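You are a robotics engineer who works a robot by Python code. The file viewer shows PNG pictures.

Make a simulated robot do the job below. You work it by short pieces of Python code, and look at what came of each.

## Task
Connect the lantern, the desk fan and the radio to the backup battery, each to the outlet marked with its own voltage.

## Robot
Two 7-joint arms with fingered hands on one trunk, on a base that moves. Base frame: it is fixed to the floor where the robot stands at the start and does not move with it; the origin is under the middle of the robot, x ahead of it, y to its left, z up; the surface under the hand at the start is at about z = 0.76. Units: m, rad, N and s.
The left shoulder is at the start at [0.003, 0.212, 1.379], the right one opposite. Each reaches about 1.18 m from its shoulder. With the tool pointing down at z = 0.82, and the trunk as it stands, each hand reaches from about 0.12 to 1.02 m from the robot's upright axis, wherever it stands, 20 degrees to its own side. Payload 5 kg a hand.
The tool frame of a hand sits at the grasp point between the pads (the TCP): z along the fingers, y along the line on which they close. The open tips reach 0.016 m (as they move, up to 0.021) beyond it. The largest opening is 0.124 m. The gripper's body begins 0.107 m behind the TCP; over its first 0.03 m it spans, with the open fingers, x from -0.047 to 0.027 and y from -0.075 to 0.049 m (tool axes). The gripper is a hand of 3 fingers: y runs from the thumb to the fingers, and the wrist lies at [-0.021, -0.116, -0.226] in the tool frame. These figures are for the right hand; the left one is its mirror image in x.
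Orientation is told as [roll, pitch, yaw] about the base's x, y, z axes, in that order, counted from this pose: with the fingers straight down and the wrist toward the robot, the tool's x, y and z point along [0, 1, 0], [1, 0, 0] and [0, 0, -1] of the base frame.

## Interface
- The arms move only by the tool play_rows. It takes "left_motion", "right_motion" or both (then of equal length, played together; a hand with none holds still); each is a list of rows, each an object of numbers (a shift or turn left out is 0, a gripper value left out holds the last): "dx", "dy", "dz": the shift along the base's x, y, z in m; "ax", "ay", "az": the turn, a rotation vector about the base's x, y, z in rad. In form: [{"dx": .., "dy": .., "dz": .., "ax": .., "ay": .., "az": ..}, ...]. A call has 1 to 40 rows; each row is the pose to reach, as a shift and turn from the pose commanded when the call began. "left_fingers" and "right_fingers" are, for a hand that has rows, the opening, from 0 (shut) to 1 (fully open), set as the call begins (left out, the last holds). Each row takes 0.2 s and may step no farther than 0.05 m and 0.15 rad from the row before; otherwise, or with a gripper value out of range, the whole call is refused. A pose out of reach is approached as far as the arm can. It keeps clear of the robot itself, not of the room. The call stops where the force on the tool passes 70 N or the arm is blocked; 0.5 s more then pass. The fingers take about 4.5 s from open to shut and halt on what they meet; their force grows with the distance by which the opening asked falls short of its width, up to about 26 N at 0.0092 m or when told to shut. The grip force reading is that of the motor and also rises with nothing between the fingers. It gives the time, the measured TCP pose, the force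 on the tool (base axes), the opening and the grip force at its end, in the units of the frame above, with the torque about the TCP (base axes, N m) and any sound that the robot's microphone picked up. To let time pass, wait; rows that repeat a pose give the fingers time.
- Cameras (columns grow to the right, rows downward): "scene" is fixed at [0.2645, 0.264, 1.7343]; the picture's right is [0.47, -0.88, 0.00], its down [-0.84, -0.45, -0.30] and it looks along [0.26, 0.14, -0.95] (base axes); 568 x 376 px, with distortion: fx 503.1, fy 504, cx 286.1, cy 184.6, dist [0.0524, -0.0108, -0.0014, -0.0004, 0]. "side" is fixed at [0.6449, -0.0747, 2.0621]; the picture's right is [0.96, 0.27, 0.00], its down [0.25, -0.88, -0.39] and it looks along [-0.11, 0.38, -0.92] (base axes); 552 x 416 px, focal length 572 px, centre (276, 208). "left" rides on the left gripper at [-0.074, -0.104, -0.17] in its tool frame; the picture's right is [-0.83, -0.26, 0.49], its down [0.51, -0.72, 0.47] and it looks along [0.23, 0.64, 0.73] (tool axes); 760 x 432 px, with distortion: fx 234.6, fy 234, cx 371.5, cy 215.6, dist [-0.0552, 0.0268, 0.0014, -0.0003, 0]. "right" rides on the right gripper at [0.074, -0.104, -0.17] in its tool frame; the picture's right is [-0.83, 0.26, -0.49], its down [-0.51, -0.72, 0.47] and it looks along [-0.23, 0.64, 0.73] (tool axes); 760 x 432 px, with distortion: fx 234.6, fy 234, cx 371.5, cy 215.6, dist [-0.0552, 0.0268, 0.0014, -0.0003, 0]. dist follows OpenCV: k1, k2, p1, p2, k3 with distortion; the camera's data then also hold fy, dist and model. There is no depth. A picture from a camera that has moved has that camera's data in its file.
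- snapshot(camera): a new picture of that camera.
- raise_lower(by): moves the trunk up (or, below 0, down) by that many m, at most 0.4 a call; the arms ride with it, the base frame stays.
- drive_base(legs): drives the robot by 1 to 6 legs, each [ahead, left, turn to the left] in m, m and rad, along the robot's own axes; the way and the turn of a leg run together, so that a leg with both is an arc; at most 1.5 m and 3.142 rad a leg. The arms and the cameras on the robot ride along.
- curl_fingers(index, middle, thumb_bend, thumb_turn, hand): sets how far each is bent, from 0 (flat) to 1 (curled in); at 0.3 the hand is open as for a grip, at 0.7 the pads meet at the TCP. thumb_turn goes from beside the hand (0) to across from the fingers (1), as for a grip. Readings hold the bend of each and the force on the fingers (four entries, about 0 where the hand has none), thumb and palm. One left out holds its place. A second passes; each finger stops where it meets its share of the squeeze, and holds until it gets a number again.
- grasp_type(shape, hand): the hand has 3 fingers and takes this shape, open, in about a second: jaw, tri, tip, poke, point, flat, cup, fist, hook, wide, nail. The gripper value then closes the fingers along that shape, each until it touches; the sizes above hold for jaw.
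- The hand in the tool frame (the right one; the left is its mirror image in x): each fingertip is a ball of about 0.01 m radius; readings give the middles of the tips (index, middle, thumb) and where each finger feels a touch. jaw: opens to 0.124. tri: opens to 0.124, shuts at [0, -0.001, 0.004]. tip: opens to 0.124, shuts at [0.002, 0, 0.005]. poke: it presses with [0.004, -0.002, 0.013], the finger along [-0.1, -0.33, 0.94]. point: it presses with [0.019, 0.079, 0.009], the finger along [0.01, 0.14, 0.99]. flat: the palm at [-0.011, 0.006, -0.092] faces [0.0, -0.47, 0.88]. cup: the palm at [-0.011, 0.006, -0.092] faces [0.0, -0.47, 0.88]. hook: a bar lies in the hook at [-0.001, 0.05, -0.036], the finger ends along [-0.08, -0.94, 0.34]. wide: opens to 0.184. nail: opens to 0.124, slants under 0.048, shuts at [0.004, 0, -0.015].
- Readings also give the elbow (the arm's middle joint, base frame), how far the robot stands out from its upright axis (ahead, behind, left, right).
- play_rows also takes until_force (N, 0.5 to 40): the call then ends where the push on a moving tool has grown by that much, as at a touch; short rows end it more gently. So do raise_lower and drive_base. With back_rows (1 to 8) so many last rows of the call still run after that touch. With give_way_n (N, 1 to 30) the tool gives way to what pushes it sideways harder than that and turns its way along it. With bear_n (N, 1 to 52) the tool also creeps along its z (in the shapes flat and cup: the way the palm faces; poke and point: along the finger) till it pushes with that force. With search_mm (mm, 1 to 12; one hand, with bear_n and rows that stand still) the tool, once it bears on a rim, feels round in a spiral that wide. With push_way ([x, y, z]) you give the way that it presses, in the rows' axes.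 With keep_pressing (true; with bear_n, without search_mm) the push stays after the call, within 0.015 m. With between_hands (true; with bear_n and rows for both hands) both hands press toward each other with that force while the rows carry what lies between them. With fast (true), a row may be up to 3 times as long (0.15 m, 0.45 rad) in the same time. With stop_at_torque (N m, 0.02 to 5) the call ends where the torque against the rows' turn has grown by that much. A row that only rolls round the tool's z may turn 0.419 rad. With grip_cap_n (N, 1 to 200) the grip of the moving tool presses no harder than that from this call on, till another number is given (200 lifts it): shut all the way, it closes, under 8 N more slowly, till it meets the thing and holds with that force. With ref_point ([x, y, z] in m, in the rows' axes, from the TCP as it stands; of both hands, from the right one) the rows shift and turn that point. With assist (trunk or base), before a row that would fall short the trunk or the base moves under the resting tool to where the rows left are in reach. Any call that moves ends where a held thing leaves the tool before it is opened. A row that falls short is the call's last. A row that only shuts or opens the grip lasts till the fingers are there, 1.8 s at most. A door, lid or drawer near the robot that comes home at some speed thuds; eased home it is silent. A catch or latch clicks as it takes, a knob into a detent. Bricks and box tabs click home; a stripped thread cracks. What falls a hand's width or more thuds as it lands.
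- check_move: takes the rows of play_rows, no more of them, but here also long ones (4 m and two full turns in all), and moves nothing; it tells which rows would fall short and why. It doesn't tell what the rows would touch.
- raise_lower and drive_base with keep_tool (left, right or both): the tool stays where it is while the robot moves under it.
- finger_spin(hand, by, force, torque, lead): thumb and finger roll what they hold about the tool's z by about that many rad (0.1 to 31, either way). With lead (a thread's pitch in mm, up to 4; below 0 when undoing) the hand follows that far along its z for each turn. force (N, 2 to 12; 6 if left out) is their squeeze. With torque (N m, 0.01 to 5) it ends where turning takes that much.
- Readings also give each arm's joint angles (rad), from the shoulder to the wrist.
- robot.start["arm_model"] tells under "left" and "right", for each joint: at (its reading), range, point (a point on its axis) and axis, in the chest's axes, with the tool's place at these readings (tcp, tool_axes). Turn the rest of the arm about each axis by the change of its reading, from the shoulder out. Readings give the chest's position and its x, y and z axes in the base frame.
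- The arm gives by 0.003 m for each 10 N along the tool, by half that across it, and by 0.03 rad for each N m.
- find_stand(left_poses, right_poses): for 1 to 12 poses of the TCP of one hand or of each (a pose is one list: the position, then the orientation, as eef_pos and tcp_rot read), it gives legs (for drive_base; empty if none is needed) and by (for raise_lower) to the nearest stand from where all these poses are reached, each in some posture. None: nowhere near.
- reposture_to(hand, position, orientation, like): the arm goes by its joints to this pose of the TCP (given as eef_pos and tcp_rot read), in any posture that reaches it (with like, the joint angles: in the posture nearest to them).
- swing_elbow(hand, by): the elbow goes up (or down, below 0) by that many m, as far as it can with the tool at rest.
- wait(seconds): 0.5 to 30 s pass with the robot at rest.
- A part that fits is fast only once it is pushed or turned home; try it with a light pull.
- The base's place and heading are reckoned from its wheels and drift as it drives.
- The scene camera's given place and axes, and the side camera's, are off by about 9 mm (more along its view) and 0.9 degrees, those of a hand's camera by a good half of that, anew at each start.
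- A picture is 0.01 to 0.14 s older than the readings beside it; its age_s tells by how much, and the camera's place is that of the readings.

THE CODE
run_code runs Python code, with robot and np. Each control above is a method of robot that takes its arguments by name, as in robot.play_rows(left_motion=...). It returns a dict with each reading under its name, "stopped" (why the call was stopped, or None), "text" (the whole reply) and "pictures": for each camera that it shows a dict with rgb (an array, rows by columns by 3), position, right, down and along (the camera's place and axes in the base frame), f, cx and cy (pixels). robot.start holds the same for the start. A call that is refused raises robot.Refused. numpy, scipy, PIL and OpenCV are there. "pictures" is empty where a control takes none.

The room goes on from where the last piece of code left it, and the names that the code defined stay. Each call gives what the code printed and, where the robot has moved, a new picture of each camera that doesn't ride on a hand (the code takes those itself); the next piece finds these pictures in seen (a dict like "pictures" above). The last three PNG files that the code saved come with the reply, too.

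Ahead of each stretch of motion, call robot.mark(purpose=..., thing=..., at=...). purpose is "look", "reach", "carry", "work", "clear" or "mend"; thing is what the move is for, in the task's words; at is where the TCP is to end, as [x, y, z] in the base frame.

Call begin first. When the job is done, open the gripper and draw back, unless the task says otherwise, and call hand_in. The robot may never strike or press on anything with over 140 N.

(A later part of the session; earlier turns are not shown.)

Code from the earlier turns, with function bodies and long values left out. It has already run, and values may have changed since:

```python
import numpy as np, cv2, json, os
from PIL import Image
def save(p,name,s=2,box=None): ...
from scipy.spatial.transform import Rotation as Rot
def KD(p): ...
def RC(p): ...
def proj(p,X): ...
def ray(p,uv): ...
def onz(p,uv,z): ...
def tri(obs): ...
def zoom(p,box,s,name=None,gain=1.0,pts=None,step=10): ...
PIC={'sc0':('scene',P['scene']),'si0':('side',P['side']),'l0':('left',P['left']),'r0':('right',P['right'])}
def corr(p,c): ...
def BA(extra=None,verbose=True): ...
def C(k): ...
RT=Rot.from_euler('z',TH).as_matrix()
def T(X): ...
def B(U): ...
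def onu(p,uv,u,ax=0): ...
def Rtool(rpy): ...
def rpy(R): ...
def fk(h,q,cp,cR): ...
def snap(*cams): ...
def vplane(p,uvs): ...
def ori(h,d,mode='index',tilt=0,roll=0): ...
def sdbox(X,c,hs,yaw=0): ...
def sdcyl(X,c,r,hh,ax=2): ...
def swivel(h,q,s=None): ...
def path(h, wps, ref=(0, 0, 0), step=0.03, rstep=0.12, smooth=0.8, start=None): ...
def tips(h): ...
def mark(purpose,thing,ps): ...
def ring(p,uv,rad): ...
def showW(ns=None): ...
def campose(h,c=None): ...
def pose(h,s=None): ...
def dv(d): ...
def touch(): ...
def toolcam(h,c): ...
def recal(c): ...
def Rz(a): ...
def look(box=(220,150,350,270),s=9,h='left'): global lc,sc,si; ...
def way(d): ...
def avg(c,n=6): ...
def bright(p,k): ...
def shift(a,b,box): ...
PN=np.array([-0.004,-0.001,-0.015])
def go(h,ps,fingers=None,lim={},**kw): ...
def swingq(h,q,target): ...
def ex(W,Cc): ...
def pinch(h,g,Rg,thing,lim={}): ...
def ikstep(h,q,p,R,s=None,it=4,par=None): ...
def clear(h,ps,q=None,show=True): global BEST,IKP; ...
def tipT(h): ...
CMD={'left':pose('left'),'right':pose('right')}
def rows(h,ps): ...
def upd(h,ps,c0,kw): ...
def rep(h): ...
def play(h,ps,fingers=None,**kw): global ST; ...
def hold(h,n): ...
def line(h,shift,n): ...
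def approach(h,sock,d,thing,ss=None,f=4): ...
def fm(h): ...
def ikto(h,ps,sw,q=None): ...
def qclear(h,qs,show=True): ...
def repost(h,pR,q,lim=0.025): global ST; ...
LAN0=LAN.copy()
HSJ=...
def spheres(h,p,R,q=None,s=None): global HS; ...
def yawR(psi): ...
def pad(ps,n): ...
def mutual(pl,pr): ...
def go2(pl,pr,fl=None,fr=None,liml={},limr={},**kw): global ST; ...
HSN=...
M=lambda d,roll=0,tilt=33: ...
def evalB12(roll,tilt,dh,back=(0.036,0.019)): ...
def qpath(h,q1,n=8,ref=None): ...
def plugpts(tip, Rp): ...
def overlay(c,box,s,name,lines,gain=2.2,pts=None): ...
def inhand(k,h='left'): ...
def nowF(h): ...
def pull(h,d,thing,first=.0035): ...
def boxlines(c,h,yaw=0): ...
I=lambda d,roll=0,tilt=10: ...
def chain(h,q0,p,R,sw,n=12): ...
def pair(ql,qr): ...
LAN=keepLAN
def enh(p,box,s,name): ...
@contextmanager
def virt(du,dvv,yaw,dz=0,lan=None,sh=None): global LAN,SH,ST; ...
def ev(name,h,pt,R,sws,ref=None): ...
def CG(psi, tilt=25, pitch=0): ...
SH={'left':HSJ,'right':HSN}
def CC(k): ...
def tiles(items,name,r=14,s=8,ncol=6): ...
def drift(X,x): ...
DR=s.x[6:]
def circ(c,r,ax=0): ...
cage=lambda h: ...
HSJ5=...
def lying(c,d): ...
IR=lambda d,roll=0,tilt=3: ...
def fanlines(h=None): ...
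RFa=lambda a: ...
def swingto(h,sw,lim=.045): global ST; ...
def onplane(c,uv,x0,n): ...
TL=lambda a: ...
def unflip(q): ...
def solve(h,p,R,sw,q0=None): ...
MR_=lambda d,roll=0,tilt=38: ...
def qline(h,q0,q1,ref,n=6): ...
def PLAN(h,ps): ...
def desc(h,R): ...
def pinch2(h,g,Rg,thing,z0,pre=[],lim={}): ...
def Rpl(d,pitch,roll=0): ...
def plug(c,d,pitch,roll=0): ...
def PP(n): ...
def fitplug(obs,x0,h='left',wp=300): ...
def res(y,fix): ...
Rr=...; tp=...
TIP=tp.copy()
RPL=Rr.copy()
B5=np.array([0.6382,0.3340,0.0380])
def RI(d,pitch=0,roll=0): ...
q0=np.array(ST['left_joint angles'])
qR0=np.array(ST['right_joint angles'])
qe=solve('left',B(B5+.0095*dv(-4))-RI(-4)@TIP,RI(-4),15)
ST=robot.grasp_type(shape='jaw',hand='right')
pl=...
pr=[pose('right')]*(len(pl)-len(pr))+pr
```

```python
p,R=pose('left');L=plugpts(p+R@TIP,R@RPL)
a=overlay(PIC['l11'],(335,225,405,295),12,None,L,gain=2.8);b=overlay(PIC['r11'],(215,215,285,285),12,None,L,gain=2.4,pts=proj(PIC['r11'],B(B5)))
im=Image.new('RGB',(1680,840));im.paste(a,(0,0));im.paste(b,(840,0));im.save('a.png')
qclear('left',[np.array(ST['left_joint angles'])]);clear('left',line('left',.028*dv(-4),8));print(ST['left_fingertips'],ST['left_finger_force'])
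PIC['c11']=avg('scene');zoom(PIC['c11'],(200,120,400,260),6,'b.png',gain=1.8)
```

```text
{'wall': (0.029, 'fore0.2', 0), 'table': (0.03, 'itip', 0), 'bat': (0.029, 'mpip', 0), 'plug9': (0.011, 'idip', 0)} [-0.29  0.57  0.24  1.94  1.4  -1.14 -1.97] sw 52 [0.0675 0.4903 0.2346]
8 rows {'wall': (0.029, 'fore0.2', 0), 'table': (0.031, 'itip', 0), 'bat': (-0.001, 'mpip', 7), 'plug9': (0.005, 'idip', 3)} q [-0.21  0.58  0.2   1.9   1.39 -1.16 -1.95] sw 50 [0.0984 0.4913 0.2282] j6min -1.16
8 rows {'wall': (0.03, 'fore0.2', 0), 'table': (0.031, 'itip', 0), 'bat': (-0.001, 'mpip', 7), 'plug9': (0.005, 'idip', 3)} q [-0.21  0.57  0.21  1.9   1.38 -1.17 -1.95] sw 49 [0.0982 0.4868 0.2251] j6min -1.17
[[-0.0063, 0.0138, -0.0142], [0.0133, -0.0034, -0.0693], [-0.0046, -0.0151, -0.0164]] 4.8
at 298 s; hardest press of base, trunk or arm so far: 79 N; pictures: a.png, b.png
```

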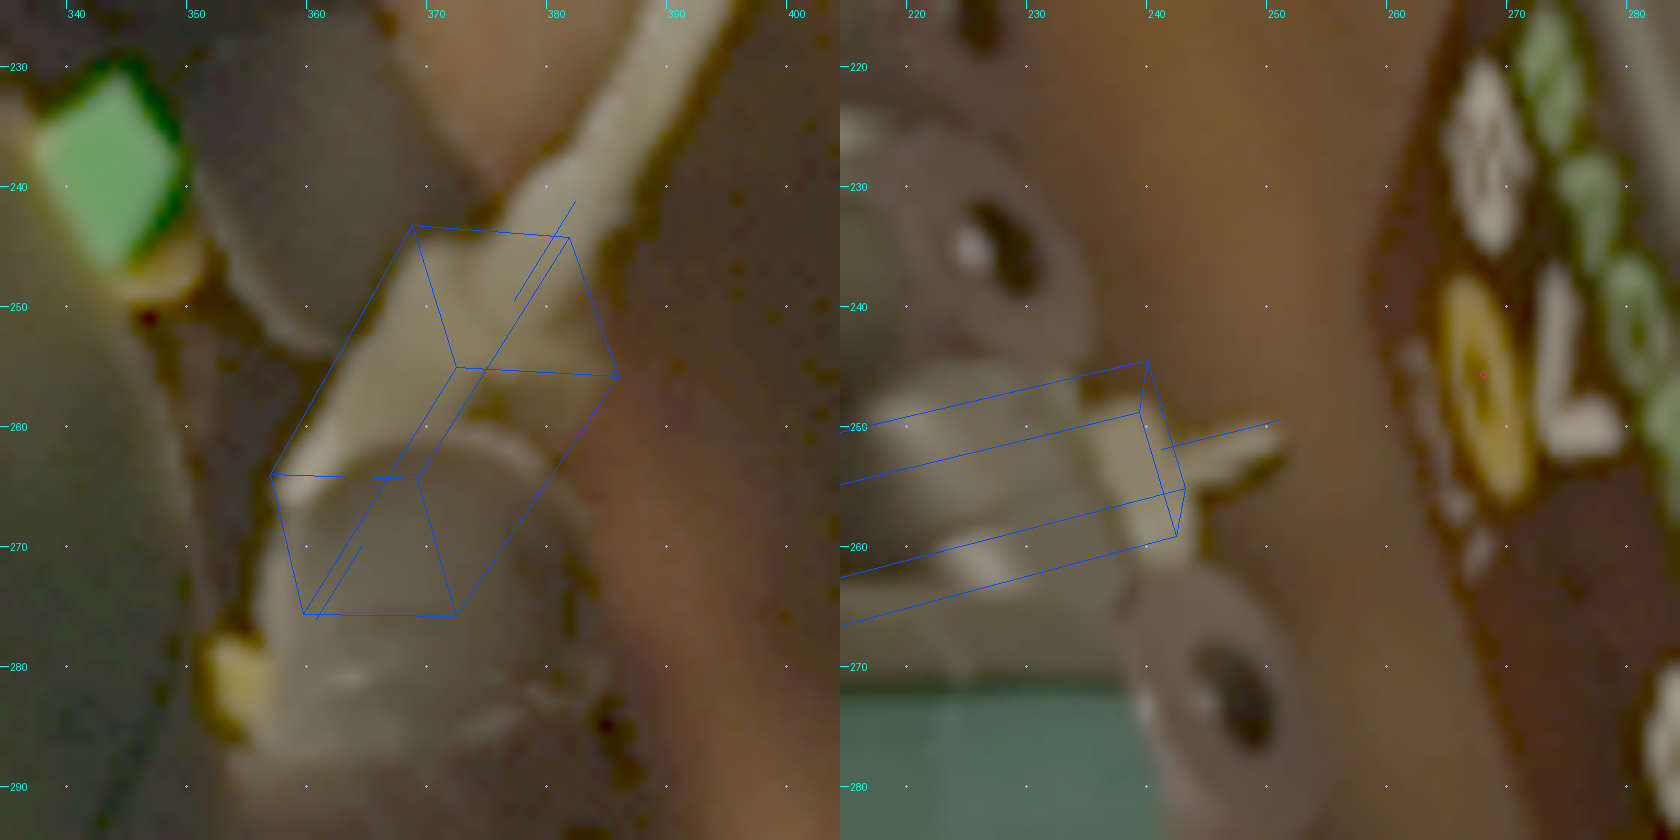

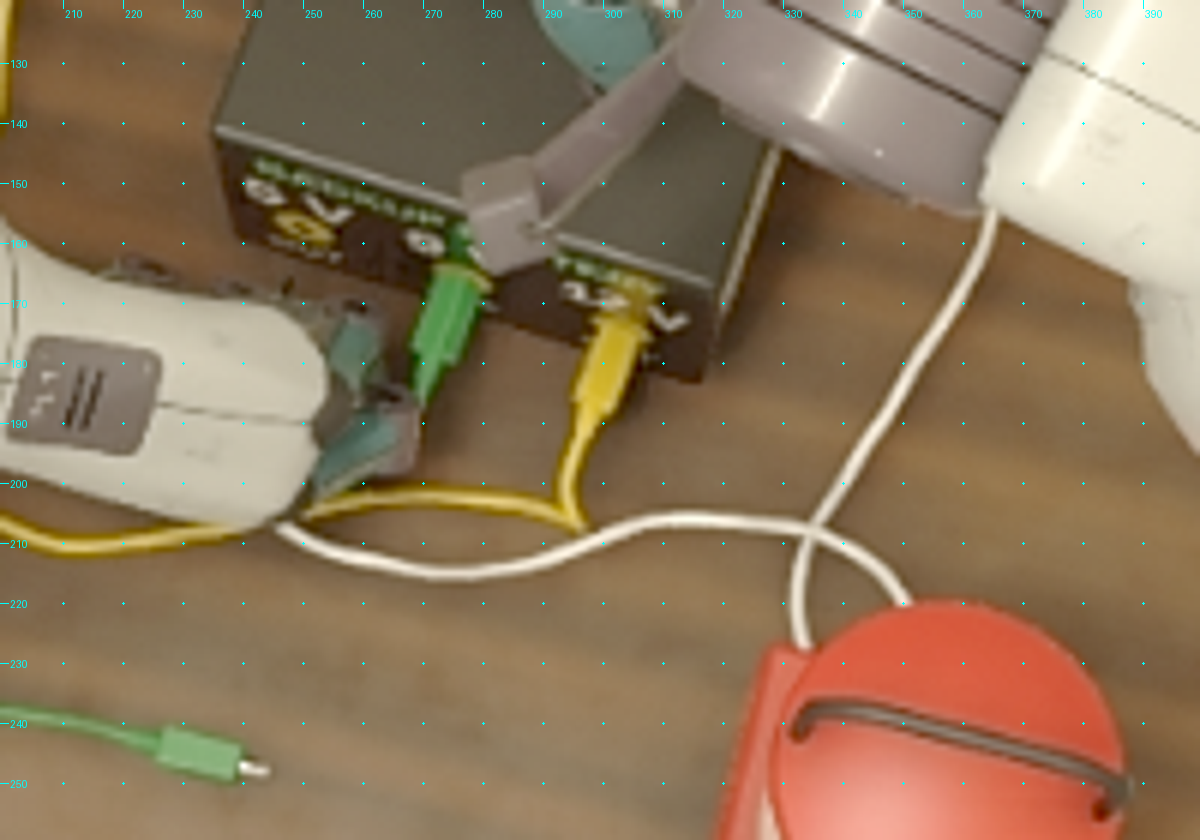

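```python
print((tipT('left')-B5)@Rz(-4))
ps=line('right',[0,0,-0.012],4);mark('work','backup battery',ps)
go('right',ps,lim=dict(bat=-.002),grip_cap_n=200);touch()
play('right',hold('right',5),bear_n=18,keep_pressing=True);touch()
e=approach('left',B5+[0,0,0.0008],-4,"desk fan's plug",ss=[-.012,-.007,-.004,-.0025],f=4)
PIC['l12']=avg('left',10);PIC['r12']=avg('right',10)
p,R=pose('left');L=plugpts(p+R@TIP,R@RPL)
a=overlay(PIC['l12'],(335,225,405,295),12,None,L,gain=2.8);b=overlay(PIC['r12'],(225,215,295,285),12,None,L,gain=2.4,pts=proj(PIC['r12'],B(B5)))
im=Image.new('RGB',(1680,840));im.paste(a,(0,0));im.paste(b,(840,0));im.save('a.png')
```

```text
[-0.0169  0.0012 -0.0022]
4 rows {'bat': (0.004, 'itip', 3)} q [ 0.98  0.12 -1.39  1.67  0.46 -1.19  0.72] sw 57 [ 0.5018 -0.2582  0.3077] j6min -1.20
4 rows {'bat': (0.004, 'itip', 3)} q [ 0.97  0.12 -1.39  1.67  0.46 -1.19  0.72] sw 56 [ 0.5005 -0.2577  0.3061] j6min -1.20
right t 299.2 stop  | mid [0.6918 0.2609 0.1098] F [-0.4  0.5 -0.4] open 0.0367 [0.0, 0.1, 0.1, 0.0, 0.0, 0.0]
  q [0.976, 0.12, -1.391, 1.677, 0.459, -1.194, 0.724] sw 56 [ 0.5014 -0.2576  0.3069]
   ['hardest press of base, trunk or arm so far: 79 N']
  err [-0.0006 -0.0006  0.0007] [ 0.0007 -0.0005 -0.0032]
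['left_touch: [[-0.007, 0.0052, -0.0132], -, [-0.0042, -0.0067, -0.0137]]']
right t 300.7 stop  | mid [0.691  0.2635 0.1073] F [ 0.5 -0.2 16.7] open 0.0375 [5.4, 0.0, 0.1, 0.0, 11.5, 0.0]
  q [0.972, 0.119, -1.388, 1.669, 0.463, -1.187, 0.719] sw 56 [ 0.4992 -0.2574  0.3059]
   ['hardest press of base, trunk or arm so far: 79 N']
  err [ 0.      0.0021 -0.002 ] [ 0.0052  0.0021 -0.0041]
['left_touch: [[-0.006, 0.0063, -0.014], -, [-0.0039, -0.007, -0.0151]]', 'right_touch: [[0.0139, 0.0292, 0.0156], -, [0.0055, -0.0339, 0.0156]]']
left t 302.1 stop  | mid [0.6076 0.3353 0.0408] F [-0.3 -0.2 -0.5] open 0.0083 [4.0, 0.0, 0.0, 0.1, 3.9, 0.1]
  q [-0.253, 0.576, 0.222, 1.923, 1.393, -1.148, -1.958] sw 51 [0.0813 0.4912 0.232 ]
   ['hardest press of base, trunk or arm so far: 79 N']
  err [-0.0029 -0.0003 -0.0006] [-0.0008 -0.0068  0.001 ]
['left_touch: [[-0.0064, 0.0067, -0.0133], -, [-0.0048, -0.0066, -0.0136]]', 'right_touch: [[0.0139, 0.0299, 0.0161], -, [0.0047, -0.0347, 0.0163]]']
depth,lat,z [-0.0055 -0.0005 -0.0005]
at 302 s; hardest press of base, trunk or arm so far: 79 N; pictures: scene, side, a.png
```

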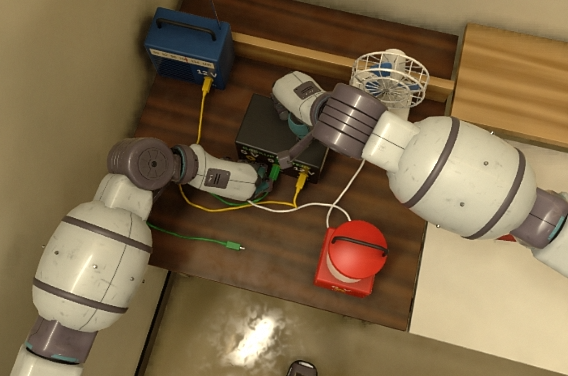

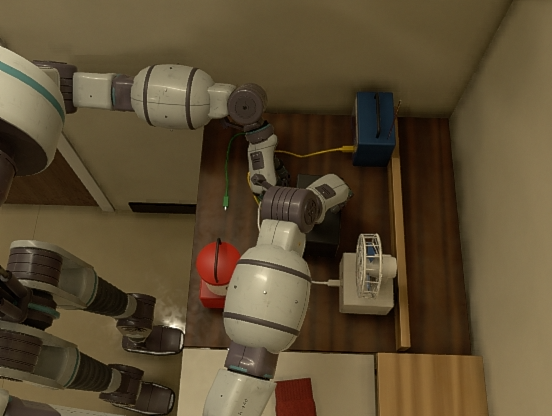

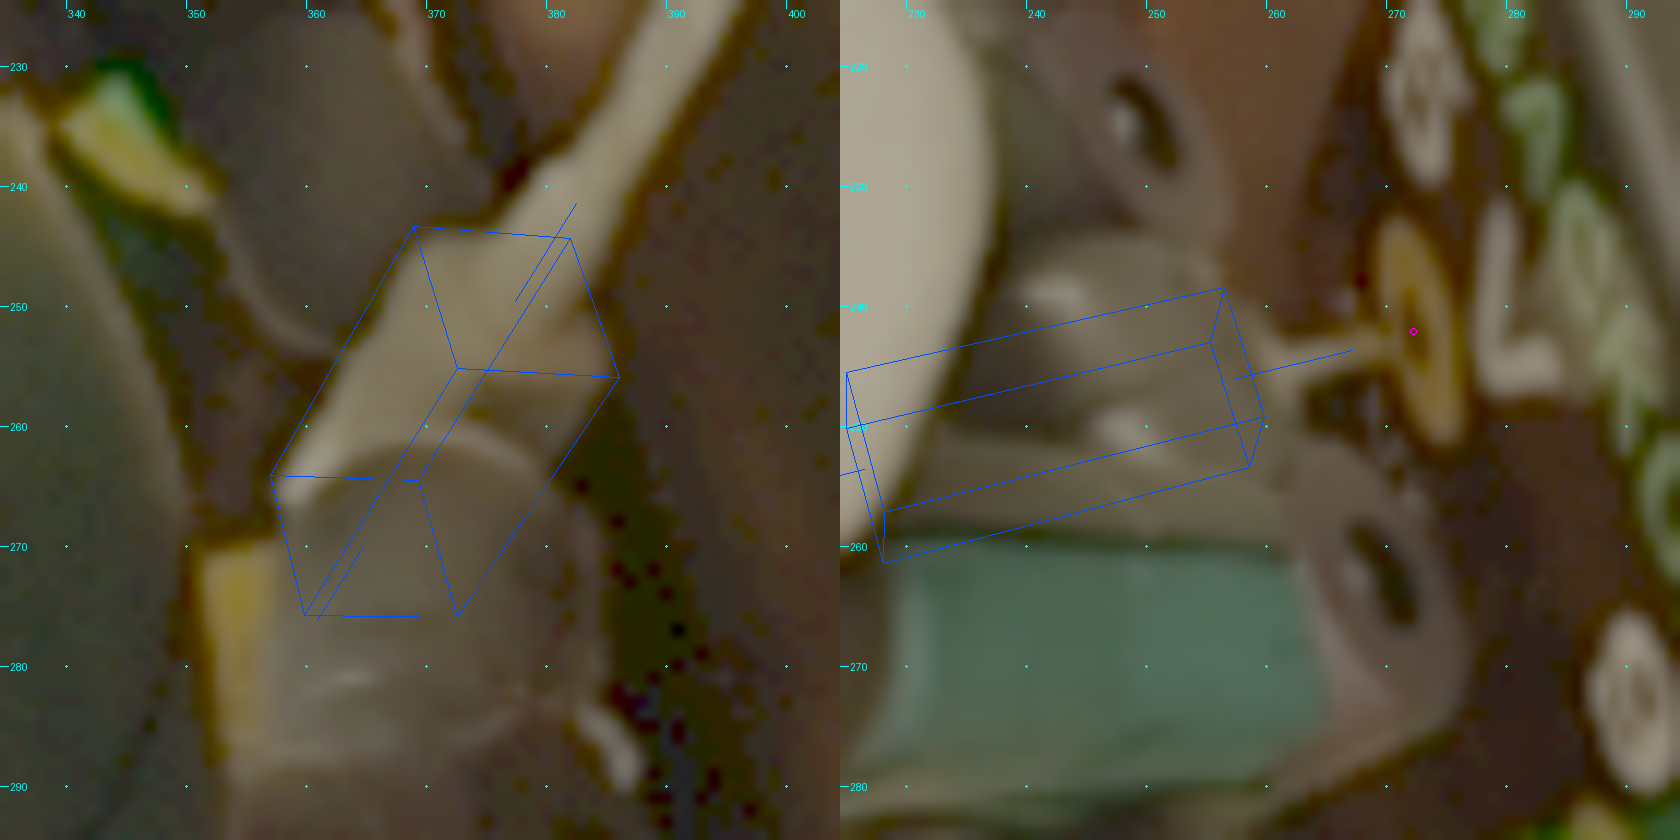

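```python
e=approach('left',B5+[0,0,0.0008],-4,"desk fan's plug",ss=[-.0015,0,.0015,.003,.0045,.006,.008],f=3.5)
def look2(k,bl=(335,225,405,295),br=(225,215,295,285),S=None):
    PIC['l'+k]=avg('left',10);PIC['r'+k]=avg('right',10)
    p,R=pose('left');L=plugpts(p+R@TIP,R@RPL)
    a=overlay(PIC['l'+k],bl,12,None,L,gain=2.8);b=overlay(PIC['r'+k],br,12,None,L,gain=2.4,pts=proj(PIC['r'+k],B(B5 if S is None else S)))
    im=Image.new('RGB',(a.width+b.width,max(a.height,b.height)));im.paste(a,(0,0));im.paste(b,(a.width,0));im.save('a.png')
look2('13')
```

```text
left t 304.2 stop stopped in row 7 (left hand): the force on the tool changed by as much as w | mid [0.6156 0.3364 0.0419] F [-1.4  2.1  0.2] open 0.008 [8.2, 0.0, 0.0, 0.0, 10.8, 0.0]
  q [-0.239, 0.578, 0.215, 1.915, 1.391, -1.147, -1.953] sw 50 [0.0871 0.4914 0.2308]
   ['hardest press of base, trunk or arm so far: 79 N']
  err [-0.0056  0.0012 -0.    ] [ 0.0005 -0.0061  0.0039]
['left_touch: [[-0.0069, 0.0047, -0.0147], -, [-0.0007, -0.0084, -0.0108]]', 'right_touch: [[0.0137, 0.0296, 0.0162], -, [0.0063, -0.0338, 0.0163]]']
depth,lat,z [0.0023 0.0008 0.0001]
at 304 s; hardest press of base, trunk or arm so far: 79 N; pictures: scene, side, a.png
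```

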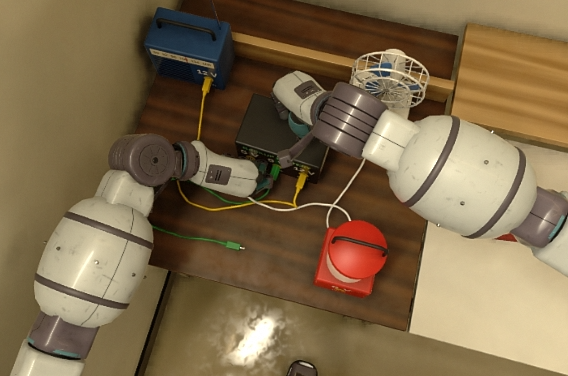

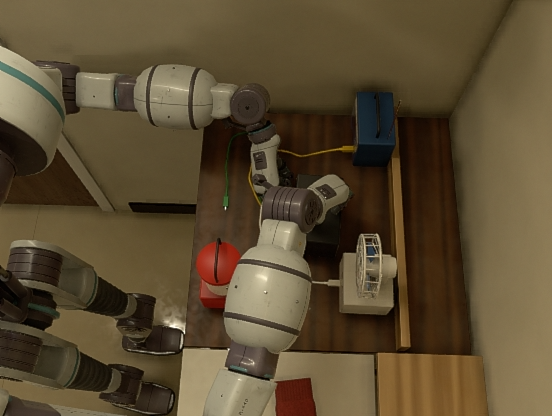

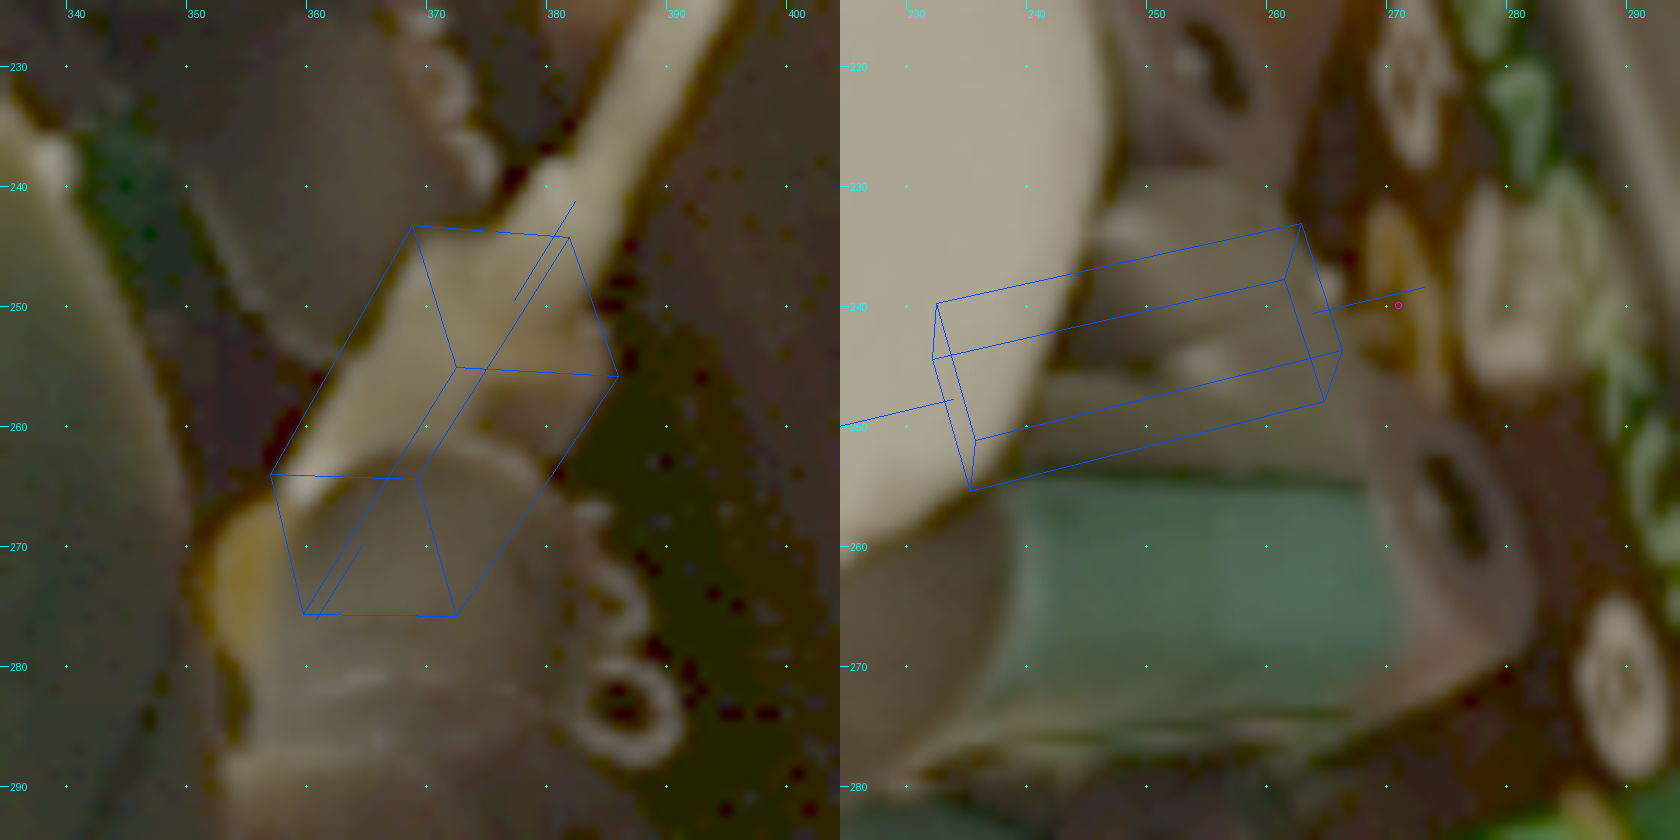

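```python
print((CMD['left'][0]-pose('left')[0])@RT)
c=line('left',0.0007*dv(86),1)
mark('work',"desk fan's plug",line('left',0.006*dv(-4),1))
play('left',c*4,0.0,grip_cap_n=24,bear_n=4,push_way=way(-4));touch();print((tipT('left')-B5)@Rz(-4))
if min(ST['left_finger forces'][0],ST['left_finger forces'][4])>12:
    play('left',hold('left',8),bear_n=13.5,push_way=way(-4));touch();print((tipT('left')-B5)@Rz(-4))
look2('14')
```

```text
[-0.0001 -0.0008  0.    ]
left t 305.3 stop  | mid [0.6156 0.3401 0.0417] F [-1.   7.8  0.8] open 0.0074 [18.0, 0.0, 0.0, 0.0, 24.7, 0.0]
  q [-0.234, 0.579, 0.215, 1.911, 1.393, -1.148, -1.953] sw 50 [0.0891 0.4911 0.2299]
   ['hardest press of base, trunk or arm so far: 79 N']
  err [0.0024 0.0023 0.0008] [-0.0007 -0.0054  0.0044]
['left_touch: [[-0.0121, 0.0047, -0.0131], -, [-0.0048, -0.0084, -0.0113]]', 'right_touch: [[0.0131, 0.0289, 0.0153], -, [0.0055, -0.0342, 0.0171]]']
[0.0046 0.0032 0.0017]
left t 307.4 stop  | mid [0.6224 0.3392 0.0418] F [-4.4  4.7  3.4] open 0.0068 [19.3, 0.0, 0.0, 0.0, 24.4, 0.1]
  q [-0.216, 0.583, 0.204, 1.901, 1.391, -1.15, -1.948] sw 50 [0.0964 0.4917 0.2289]
   ['heard: snap', 'hardest press of base, trunk or arm so far: 79 N']
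  err [0.0066 0.0015 0.0016] [ 0.0007 -0.0078  0.0041]
['left_touch: [[-0.0097, 0.0055, -0.0125], -, [-0.0038, -0.0076, -0.0108]]', 'right_touch: [[0.0134, 0.0289, 0.0163], -, [0.0047, -0.0346, 0.0156]]']
[0.0114 0.0027 0.0025]
at 307 s; hardest press of base, trunk or arm so far: 79 N; pictures: scene, side, a.png
```

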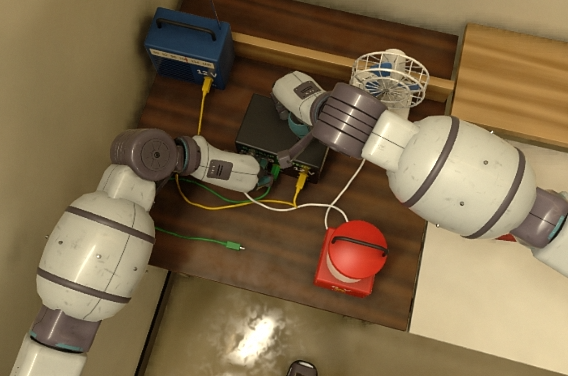

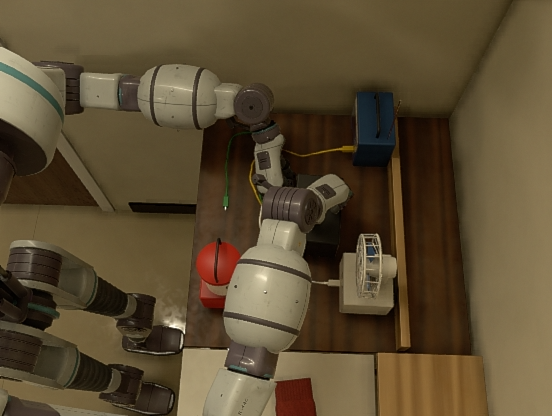

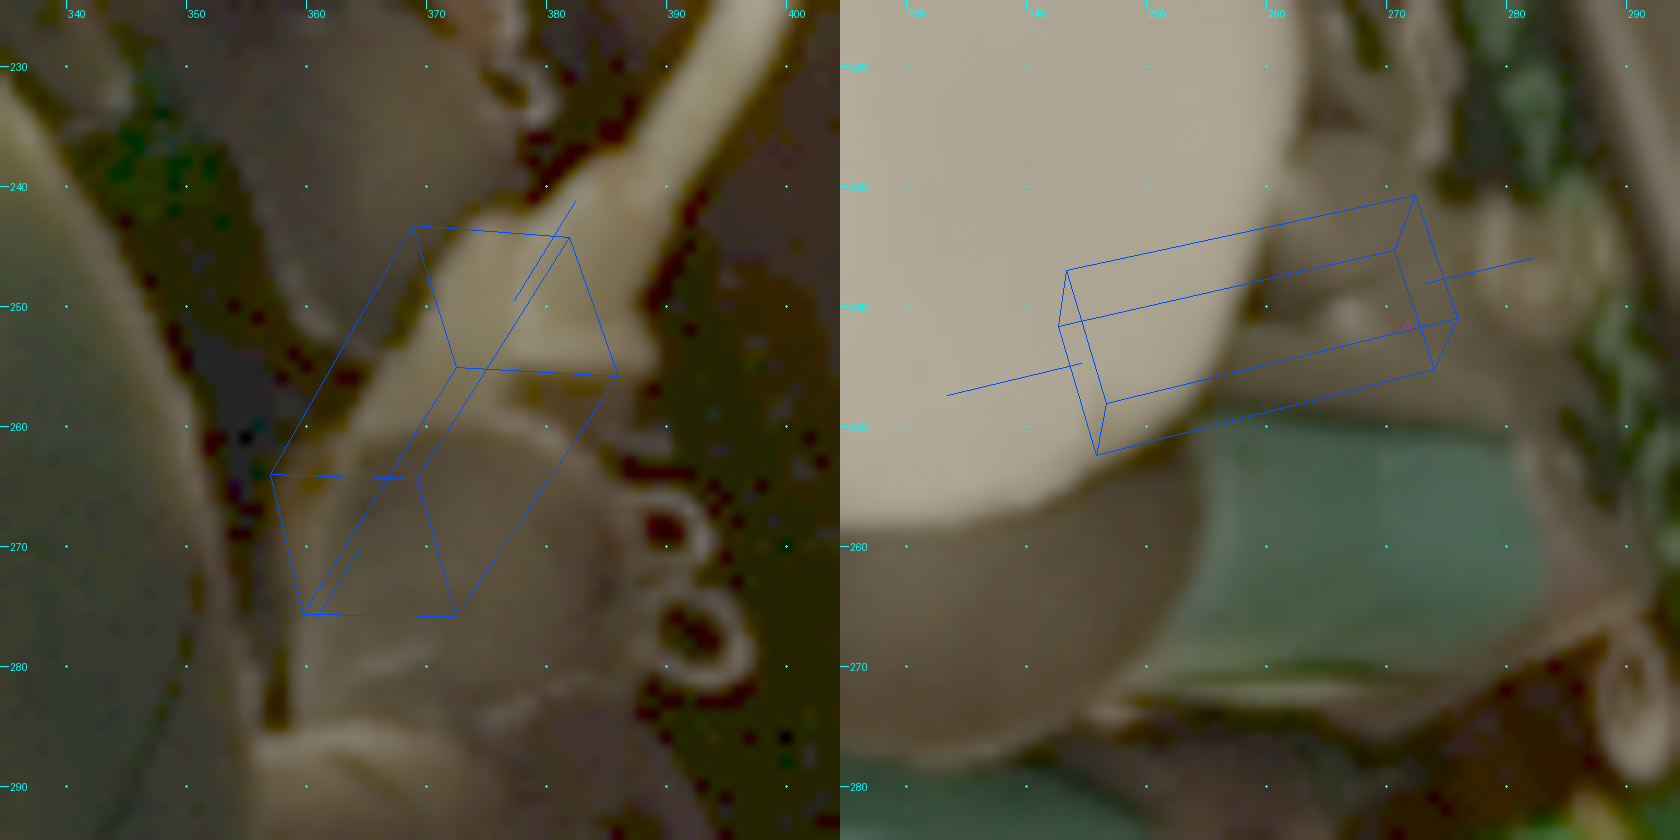

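```python
ps=line('left',-0.0035*dv(-4)+0.001*dv(86)+[0,0,0.0006],2);mark('work',"desk fan's plug",ps);play('left',ps)
print('axial',np.array(ST['left_force'])@np.array(way(-4)),(tipT('left')-B5)@Rz(-4))
```

```text
left t 308.3 stop  | mid [0.6222 0.3367 0.0433] F [2.8 1.4 2.6] open 0.0054 [15.2, 0.0, 0.0, 0.0, 17.0, 0.1]
  q [-0.22, 0.583, 0.204, 1.902, 1.393, -1.15, -1.95] sw 50 [0.0952 0.4911 0.231 ]
   ['hardest press of base, trunk or arm so far: 79 N']
  err [ 0.0004 -0.0009  0.0021] [-0.0013 -0.0068  0.0015]
axial 2.713464767548523 [0.0097 0.0008 0.0036]
at 308 s; hardest press of base, trunk or arm so far: 79 N; pictures: scene, side
```

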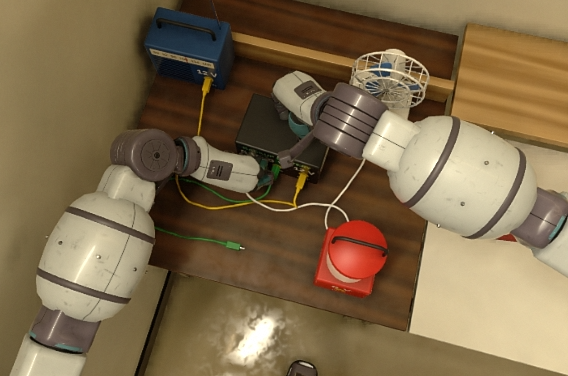

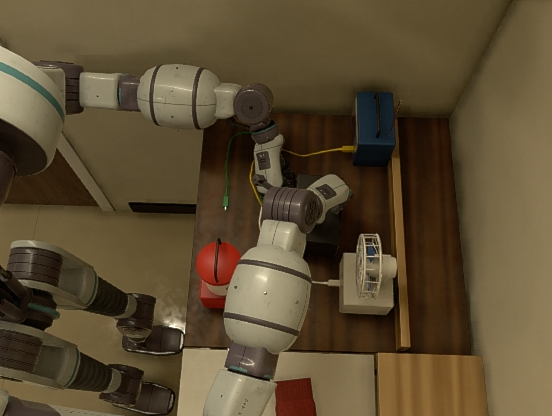

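```python
ps=hold('left',3);mark('clear',"desk fan's plug",ps);play('left',ps,0.19);touch();print(ST['left_fingertips'])
```

```text
left t 310.7 stop  | mid [0.6233 0.335  0.0413] F [-0.7 -1.3  0. ] open 0.0252 [0.0, 0.0, 0.0, 0.1, 0.0, 0.0]
  q [-0.22, 0.583, 0.204, 1.901, 1.395, -1.15, -1.953] sw 50 [0.0949 0.4912 0.231 ]
   ['hardest press of base, trunk or arm so far: 79 N']
  err [-0.0004  0.0001 -0.0013] [-0.0004 -0.0057  0.0018]
['right_touch: [[0.0124, 0.0291, 0.0165], -, [0.0046, -0.0341, 0.0162]]']
[[-0.0048, 0.0221, -0.0142], [0.0133, -0.0042, -0.0575], [-0.0017, -0.0219, -0.0158]]
at 311 s; hardest press of base, trunk or arm so far: 79 N; pictures: scene, side
```

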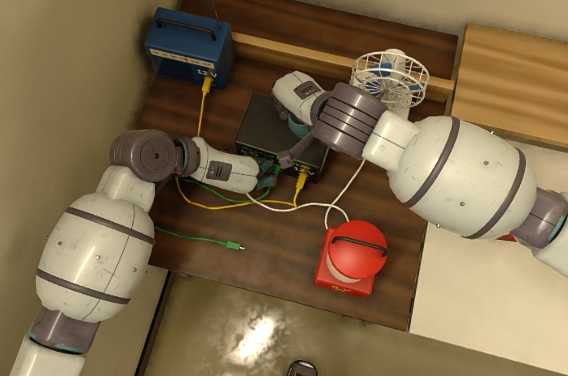

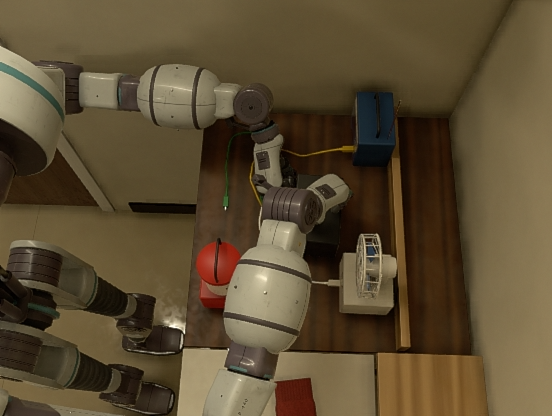

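```python
qL0=np.array(ST['left_joint angles']);qR0=np.array(ST['right_joint angles'])
G1=drift(np.array([0.467,0.325,0.005]),DR);print(G1,LAN,LAN0)
qLm=chain('left',qL0,B([0.55,0.33,0.12])-I(-92,0,10)@PN,I(-92,0,10),20,n=30);qLs=qL0;qL0=qLm;print(qLm)
for du,dvv,yw in ((0,0,0),(-0.07,0,0),(-0.12,0,0),(-0.15,0,-9)):
  with virt(du,dvv,yw,lan=[0,0],sh=dict(left=HSN,right=HSJ)):
    print('---',du,dvv,yw)
    ev('pick','left',G1,I(-90,0,26),[0,15])
    g=LAN+[-0.0503-0.016,0,0.041]-[0,0,LAN[2]]
    for roll,t in ((36,26),(20,26),(45,26)):
        R=Rot.from_rotvec(-np.radians(roll)*RT@dv(-1)).as_matrix()@I(-1,0,t)
        ev('ins %d %d'%(roll,t),'left',g,R,[15,35])
    R=I(-1,36,26);ql=chain('left',qL0,B(g)-R@PN,R,25)
    for psi in (20,45,70,90):
        pt=np.r_[LAN[:2],0.182];qr=chain('right',qR0,B(pt),yawR(psi),50);print(' cap',psi,qr.round(2),pair(ql,qr))
```

```text
[0.4671 0.3237 0.005 ] [0.481 0.108 0.   ] [0.526 0.153 0.   ]
[-0.248   0.1098  0.4872  2.315   0.5835 -1.42   -0.1513]
--- 0 0 0
pick 0 [-0.12 -0.33  0.93  2.1   0.76 -1.55 -0.68] e0.000 {}
pick 15 [-0.29 -0.17  0.73  2.1   0.86 -1.38 -0.52] e0.000 {}
ins 36 26 15 [-0.47  0.34 -0.28  2.39 -0.11 -1.44  2.34] e0.000 {'lan': (0.006, 'itip')}
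ins 36 26 35 [-0.35  0.62 -0.49  2.39 -0.05 -1.47  2.67] e0.000 {'wall': (0.035, 'elbow'), 'lan': (0.006, 'itip')}
ins 20 26 15 [-0.31  0.45 -0.55  2.35 -0.37 -1.7   2.49] e0.000 {'lan': (0.006, 'itip')}
ins 20 26 35 [-0.08  0.69 -0.84  2.35 -0.21 -1.8   2.81] e0.000 {'wall': (0.023, 'elbow'), 'lan': (0.006, 'itip')}
ins 45 26 15 [-0.53  0.24 -0.12  2.38  0.08 -1.34  2.19] e0.000 {'lan': (0.006, 'itip')}
ins 45 26 35 [-0.46  0.54 -0.31  2.38  0.1  -1.31  2.54] e0.000 {'wall': (0.058, 'elbow'), 'lan': (0.006, 'itip')}
 cap 20 [ 0.83  0.27 -1.42  2.24  0.19 -1.73  1.15] (0.002, 'cam', 'tmcp')
 cap 45 [ 0.81  0.35 -1.33  2.24  0.4  -1.46  0.71] (0.02, 'cam', 'tb')
 cap 70 [ 0.81  0.38 -1.24  2.18  0.71 -1.3   0.21] (0.038, 'cam', 'tb')
 cap 90 [ 0.83  0.36 -1.2   2.1   0.98 -1.29 -0.2 ] (0.039, 'cam', 'imcp')
--- -0.07 0 0
pick 0 [-0.09 -0.21  0.78  2.02  0.73 -1.47 -0.55] e0.000 {}
pick 15 [-0.23 -0.04  0.61  2.02  0.83 -1.3  -0.38] e0.000 {}
ins 36 26 15 [-0.32  0.28 -0.23  2.3  -0.05 -1.51  2.25] e0.000 {'lan': (0.006, 'itip')}
ins 36 26 35 [-0.21  0.56 -0.44  2.3   0.04 -1.51  2.58] e0.000 {'lan': (0.006, 'itip')}
ins 20 26 15 [-0.22  0.34 -0.45  2.27 -0.33 -1.7   2.34] e0.000 {'lan': (0.006, 'itip')}
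ins 20 26 35 [-0.03  0.6  -0.71  2.27 -0.15 -1.78  2.66] e0.000 {'wall': (0.057, 'elbow'), 'lan': (0.006, 'itip')}
ins 45 26 15 [-0.36  0.21 -0.1   2.3   0.12 -1.43  2.16] e0.000 {'lan': (0.006, 'itip')}
ins 45 26 35 [-0.29  0.51 -0.3   2.3   0.19 -1.38  2.49] e0.000 {'lan': (0.006, 'itip')}
 cap 20 [ 0.86  0.27 -1.33  2.12  0.26 -1.64  1.05] (0.002, 'cam', 'tmcp')
 cap 45 [ 0.84  0.34 -1.24  2.11  0.48 -1.39  0.6 ] (0.02, 'cam', 'tb')
 cap 70 [ 0.84  0.35 -1.17  2.03  0.8  -1.27  0.08] (0.038, 'cam', 'tb')
 cap 90 [ 0.87  0.33 -1.14  1.94  1.07 -1.28 -0.33] (0.039, 'cam', 'imcp')
--- -0.12 0 0
pick 0 [-0.05 -0.13  0.7   1.96  0.71 -1.42 -0.47] e0.000 {}
pick 15 [-0.17  0.04  0.54  1.96  0.8  -1.27 -0.3 ] e0.000 {}
ins 36 26 15 [-0.21  0.25 -0.21  2.23 -0.02 -1.54  2.21] e0.000 {'lan': (0.006, 'itip')}
ins 36 26 35 [-0.11  0.53 -0.42  2.23  0.1  -1.53  2.53] e0.000 {'lan': (0.006, 'itip')}
ins 20 26 15 [-0.13  0.29 -0.4   2.2  -0.31 -1.7   2.27] e0.000 {'lan': (0.006, 'itip')}
ins 20 26 35 [ 0.03  0.55 -0.65  2.2  -0.12 -1.77  2.58] e0.000 {'lan': (0.006, 'itip')}
ins 45 26 15 [-0.24  0.21 -0.1   2.22  0.15 -1.47  2.15] e0.000 {'lan': (0.006, 'itip')}
ins 45 26 35 [-0.18  0.51 -0.31  2.22  0.24 -1.41  2.47] e0.000 {'lan': (0.006, 'itip')}
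 cap 20 [ 0.88  0.26 -1.27  2.02  0.3  -1.57  0.99] (0.002, 'cam', 'tmcp')
 cap 45 [ 0.86  0.31 -1.19  2.    0.54 -1.35  0.52] (0.02, 'cam', 'tb')
 cap 70 [ 0.87  0.32 -1.13  1.92  0.86 -1.25 -0.  ] (0.038, 'cam', 'tb')
 cap 90 [ 0.9   0.29 -1.1   1.82  1.12 -1.28 -0.42] (0.039, 'cam', 'imcp')
--- -0.15 0 -9
pick 0 [-0.02 -0.16  0.87  1.96  0.71 -1.43 -0.48] e0.000 {}
pick 15 [-0.17 -0.01  0.71  1.96  0.81 -1.28 -0.31] e0.000 {}
ins 36 26 15 [-0.25  0.19 -0.04  2.23 -0.02 -1.54  2.2 ] e0.000 {'lan': (0.006, 'itip')}
ins 36 26 35 [-0.21  0.49 -0.24  2.23  0.1  -1.53  2.52] e0.000 {'lan': (0.006, 'itip')}
ins 20 26 15 [-0.19  0.24 -0.22  2.2  -0.31 -1.69  2.25] e0.000 {'lan': (0.006, 'itip')}
ins 20 26 35 [-0.08  0.53 -0.45  2.2  -0.12 -1.76  2.58] e0.000 {'lan': (0.006, 'itip')}
ins 45 26 15 [-0.28  0.15  0.06  2.23  0.15 -1.47  2.13] e0.000 {'lan': (0.006, 'itip')}
ins 45 26 35 [-0.27  0.44 -0.11  2.23  0.24 -1.41  2.45] e0.000 {'lan': (0.006, 'itip')}
 cap 20 [ 0.92  0.13 -1.31  1.9   0.34 -1.49  0.89] (0.002, 'cam', 'tmcp')
 cap 45 [ 0.92  0.18 -1.24  1.87  0.6  -1.29  0.41] (0.02, 'cam', 'tb')
 cap 70 [ 0.94  0.17 -1.2   1.77  0.94 -1.22 -0.12] (0.038, 'cam', 'tb')
 cap 90 [ 0.97  0.14 -1.17  1.66  1.19 -1.28 -0.54] (0.039, 'cam', 'imcp')
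at 311 s; hardest press of base, trunk or arm so far: 79 N; pictures: none, as the robot has not moved
```

```python
qL0=qLs
p,R=pose('left');m=T(p+R@PN);RGp=I(-90,0,26)
pl=path('left',[(m+[-0.012,0.001,0.022],R),(m+[-0.05,0.0,0.065],M(10,0,30)),([0.50,0.32,0.085],I(-115,0,10)),(np.r_[G1[:2],0.036]+[0,0.008,0],RGp)],ref=PN,step=0.018,rstep=0.09)
q1=clear('left',pl)
r=robot.check_move(left_motion=rows('left',pl));print(r['text'][:600])
kL=LAN;LAN=LAN0.copy();SL0=np.r_[LAN0[:2],0.0375]+[-0.0503,0,0]
pc=path('left',[(np.r_[G1[:2],0.005],RGp),(np.r_[G1[:2],0.03],RGp),([0.43,0.24,0.06],I(-50,18,26)),(SL0-.05*dv(-1)+[0,0,.004],I(-1,36,26)),(SL0-.016*dv(-1)+[0,0,.004],I(-1,36,26))],ref=PN,step=0.018,rstep=0.09,start=pl[-1])
clear('left',pc[:10],q1);clear('left',pc[:18],q1);clear('left',pc,q1)
r=robot.check_move(left_motion=rows('left',pl[::2]+pc[::2]+pc[-1:]));print(r['text'][:600])
LAN=kL
CMD['right']=pose('right');p,R=pose('right');m=T(p)
SH['right']=HSJ
pr=path('right',[(m+[0,0,0.05],R),([0.62,0.19,0.25],yawR(50)),(np.r_[LAN[:2],0.29]+[.03,.01,0],yawR(65))],step=0.025,rstep=0.09)
clear('right',pr);mutual(pl,pad(pr,len(pl)))
```

```text
25 rows {'wall': (0.028, 'fore0.2', 1), 'table': (0.027, 'itip', 24), 'bat': (0.004, 'mpip', 0), 'plug9': (0.011, 'idip', 0), 'other': (0.066, 'mpip', 1)} q [-0.44  0.03  0.6   2.16  0.95 -1.23 -0.31] sw 32 [-0.0524  0.2677  0.1936] j6min -1.35
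25 rows {'wall': (0.029, 'fore0.2', 0), 'table': (0.027, 'itip', 24), 'bat': (0.004, 'mpip', 0), 'plug9': (0.011, 'idip', 0), 'other': (0.066, 'mpip', 1)} q [-0.41 -0.    0.62  2.16  0.94 -1.27 -0.33] sw 30 [-0.0447  0.2517  0.1879] j6min -1.40
every row is in reach
left fingertips at the last pose, as now bent (base frame): [[0.394, 0.439, 0.801], [0.361, 0.467, 0.831], [0.35, 0.431, 0.802]]
10 rows {'table': (0.008, 'itip', 1), 'lan': (0.06, 'itip', 9)} q [-0.42 -0.34  0.58  2.37  0.46 -1.32  0.12] sw 5 [-0.049   0.0902  0.2071] j6min -1.32
10 rows {'table': (0.008, 'itip', 1), 'lan': (0.06, 'itip', 9)} q [-0.49 -0.23  0.5   2.37  0.47 -1.26  0.25] sw 13 [-0.0789  0.1424  0.2115] j6min -1.26
18 rows {'table': (0.008, 'itip', 1), 'lan': (0.032, 'itip', 16)} q [-0.37 -0.79  0.59  2.44  0.05 -1.26  0.53] sw -47 [ 0.0065 -0.0992  0.2914] j6min -1.35
18 rows {'table': (0.008, 'itip', 1), 'lan': (0.032, 'itip', 16)} q [-0.58 -0.4   0.26  2.44  0.02 -1.24  1.02] sw -19 [-0.1039  0.0607  0.2526] j6min -1.28
25 rows {'table': (0.008, 'itip', 1), 'lan': (0.006, 'itip', 24)} q [-0.23 -1.    0.64  2.39 -0.18 -1.18  0.83] sw -74 [ 0.0707 -0.1688  0.3446] j6min -1.35
25 rows {'table': (0.008, 'itip', 1), 'lan': (0.006, 'itip', 24)} q [-0.54 -0.34  0.08  2.39 -0.2  -1.33  1.61] sw -29 [-0.0889  0.0786  0.2349] j6min -1.33
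every row is in reach
left fingertips at the last pose, as now bent (base frame): [[0.405, 0.278, 0.793], [0.372, 0.267, 0.833], [0.411, 0.242, 0.82]]
14 rows {'bat': (0.015, 'itip', 0), 'lan': (0.03, 'ttip', 11)} q [ 1.09  0.45 -1.3   2.36  0.85 -1.36  0.52] sw 63 [ 0.4937 -0.4159  0.3749] j6min -1.37
14 rows {'bat': (0.015, 'itip', 0), 'lan': (0.03, 'ttip', 11)} q [ 0.92  0.4  -1.14  2.36  0.81 -1.5   0.4 ] sw 52 [ 0.459  -0.3888  0.3118] j6min -1.50
mutual (0.071, 'mpip', 'ttip', 0)
at 311 s; hardest press of base, trunk or arm so far: 79 N; pictures: scene, side
```

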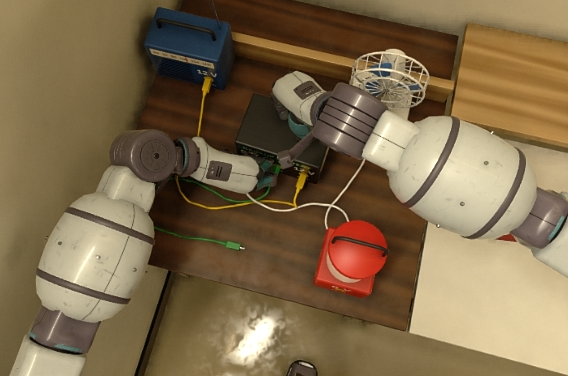

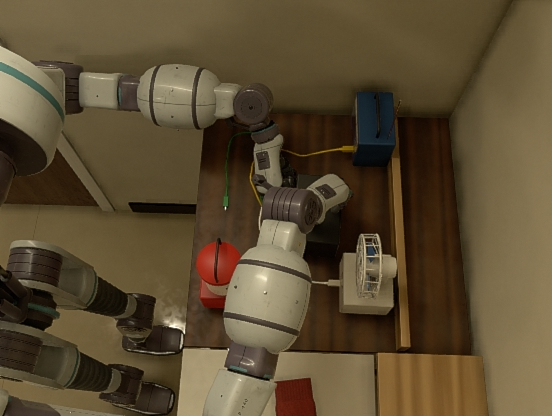

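```python
p,R=pose('left');m=T(p+R@PN)
pl=path('left',[(m+[-0.012,0.001,0.022],R),(m+[-0.035,0.0,0.06],M(8,0,31)),([0.585,0.325,0.11],I(-125,0,0)),([0.585,0.335,0.11],I(-95,0,20))],ref=PN,step=0.018,rstep=0.09)
CMD['right']=pose('right');p,R=pose('right');m=T(p)
pr=path('right',[(m+[0,-0.005,0.05],R),([0.66,0.17,0.25],yawR(48)),([0.615,0.115,0.29],yawR(55))],step=0.022,rstep=0.09)
mark('clear',"desk fan's plug",pl)
go2(pl,pr,fr=1.0,liml=dict(wall=.025,bat=.003),limr=dict(lan=.025))
PIC['c15']=avg('scene');PIC['s15']=avg('side');PIC['l15']=avg('left');PIC['r15']=avg('right')
zoom(PIC['l15'],(0,0,760,432),2,'a.png',gain=1.8,step=50)
```

```text
24 rows {'wall': (0.028, 'fore0.2', 1), 'table': (0.039, 'itip', 0), 'bat': (0.004, 'mpip', 0), 'plug9': (0.011, 'idip', 0), 'other': (0.044, 'ipip', 11)} q [-0.17  0.18  0.51  2.16  0.8  -1.42 -0.16] sw 22 [0.0751 0.3249 0.1585] j6min -1.42
24 rows {'wall': (0.029, 'fore0.2', 0), 'table': (0.039, 'itip', 0), 'bat': (0.004, 'mpip', 0), 'plug9': (0.011, 'idip', 0), 'other': (0.044, 'ipip', 11)} q [-0.18  0.18  0.51  2.16  0.8  -1.42 -0.15] sw 22 [0.0743 0.3268 0.1591] j6min -1.44
24 rows {'bat': (0.013, 'itip', 0), 'fan': (0.062, 'mtip', 7)} q [ 1.12  0.44 -1.24  2.17  0.85 -1.34  0.53] sw 63 [ 0.5038 -0.4113  0.3864] j6min -1.34
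24 rows {'bat': (0.013, 'itip', 0), 'fan': (0.062, 'mtip', 7)} q [ 0.98  0.39 -1.1   2.17  0.8  -1.45  0.42] sw 54 [ 0.4785 -0.3858  0.3322] j6min -1.45
mutual (0.071, 'mpip', 'ttip', 0)
left t 316.6 stop  | mid [0.5857 0.3348 0.1091] F [0.4 0.4 0. ] open 0.0251 [0.2, 0.0, 0.0, 0.0, 0.0, 0.1]
  q [-0.202, 0.222, 0.483, 2.173, 0.815, -1.386, -0.115] sw 26 [0.0665 0.3466 0.1639]
   ['hardest press of base, trunk or arm so far: 79 N']
  err [-0.0005 -0.0008 -0.0006] [ 0.0034  0.0019 -0.0009]
right t 316.6 stop  | mid [0.6107 0.116  0.2764] F [-0.2 -0.8 -0.7] open 0.118 [0.1, 0.0, 0.0, 0.1, 0.0, 0.0]
  q [1.112, 0.449, -1.25, 2.182, 0.829, -1.333, 0.531] sw 63 [ 0.502  -0.413   0.3799]
   ['hardest press of base, trunk or arm so far: 79 N']
  err [-0.0002 -0.0009 -0.0102] [-0.0023 -0.004  -0.0073]
at 317 s; hardest press of base, trunk or arm so far: 79 N; pictures: scene, side, a.png
```

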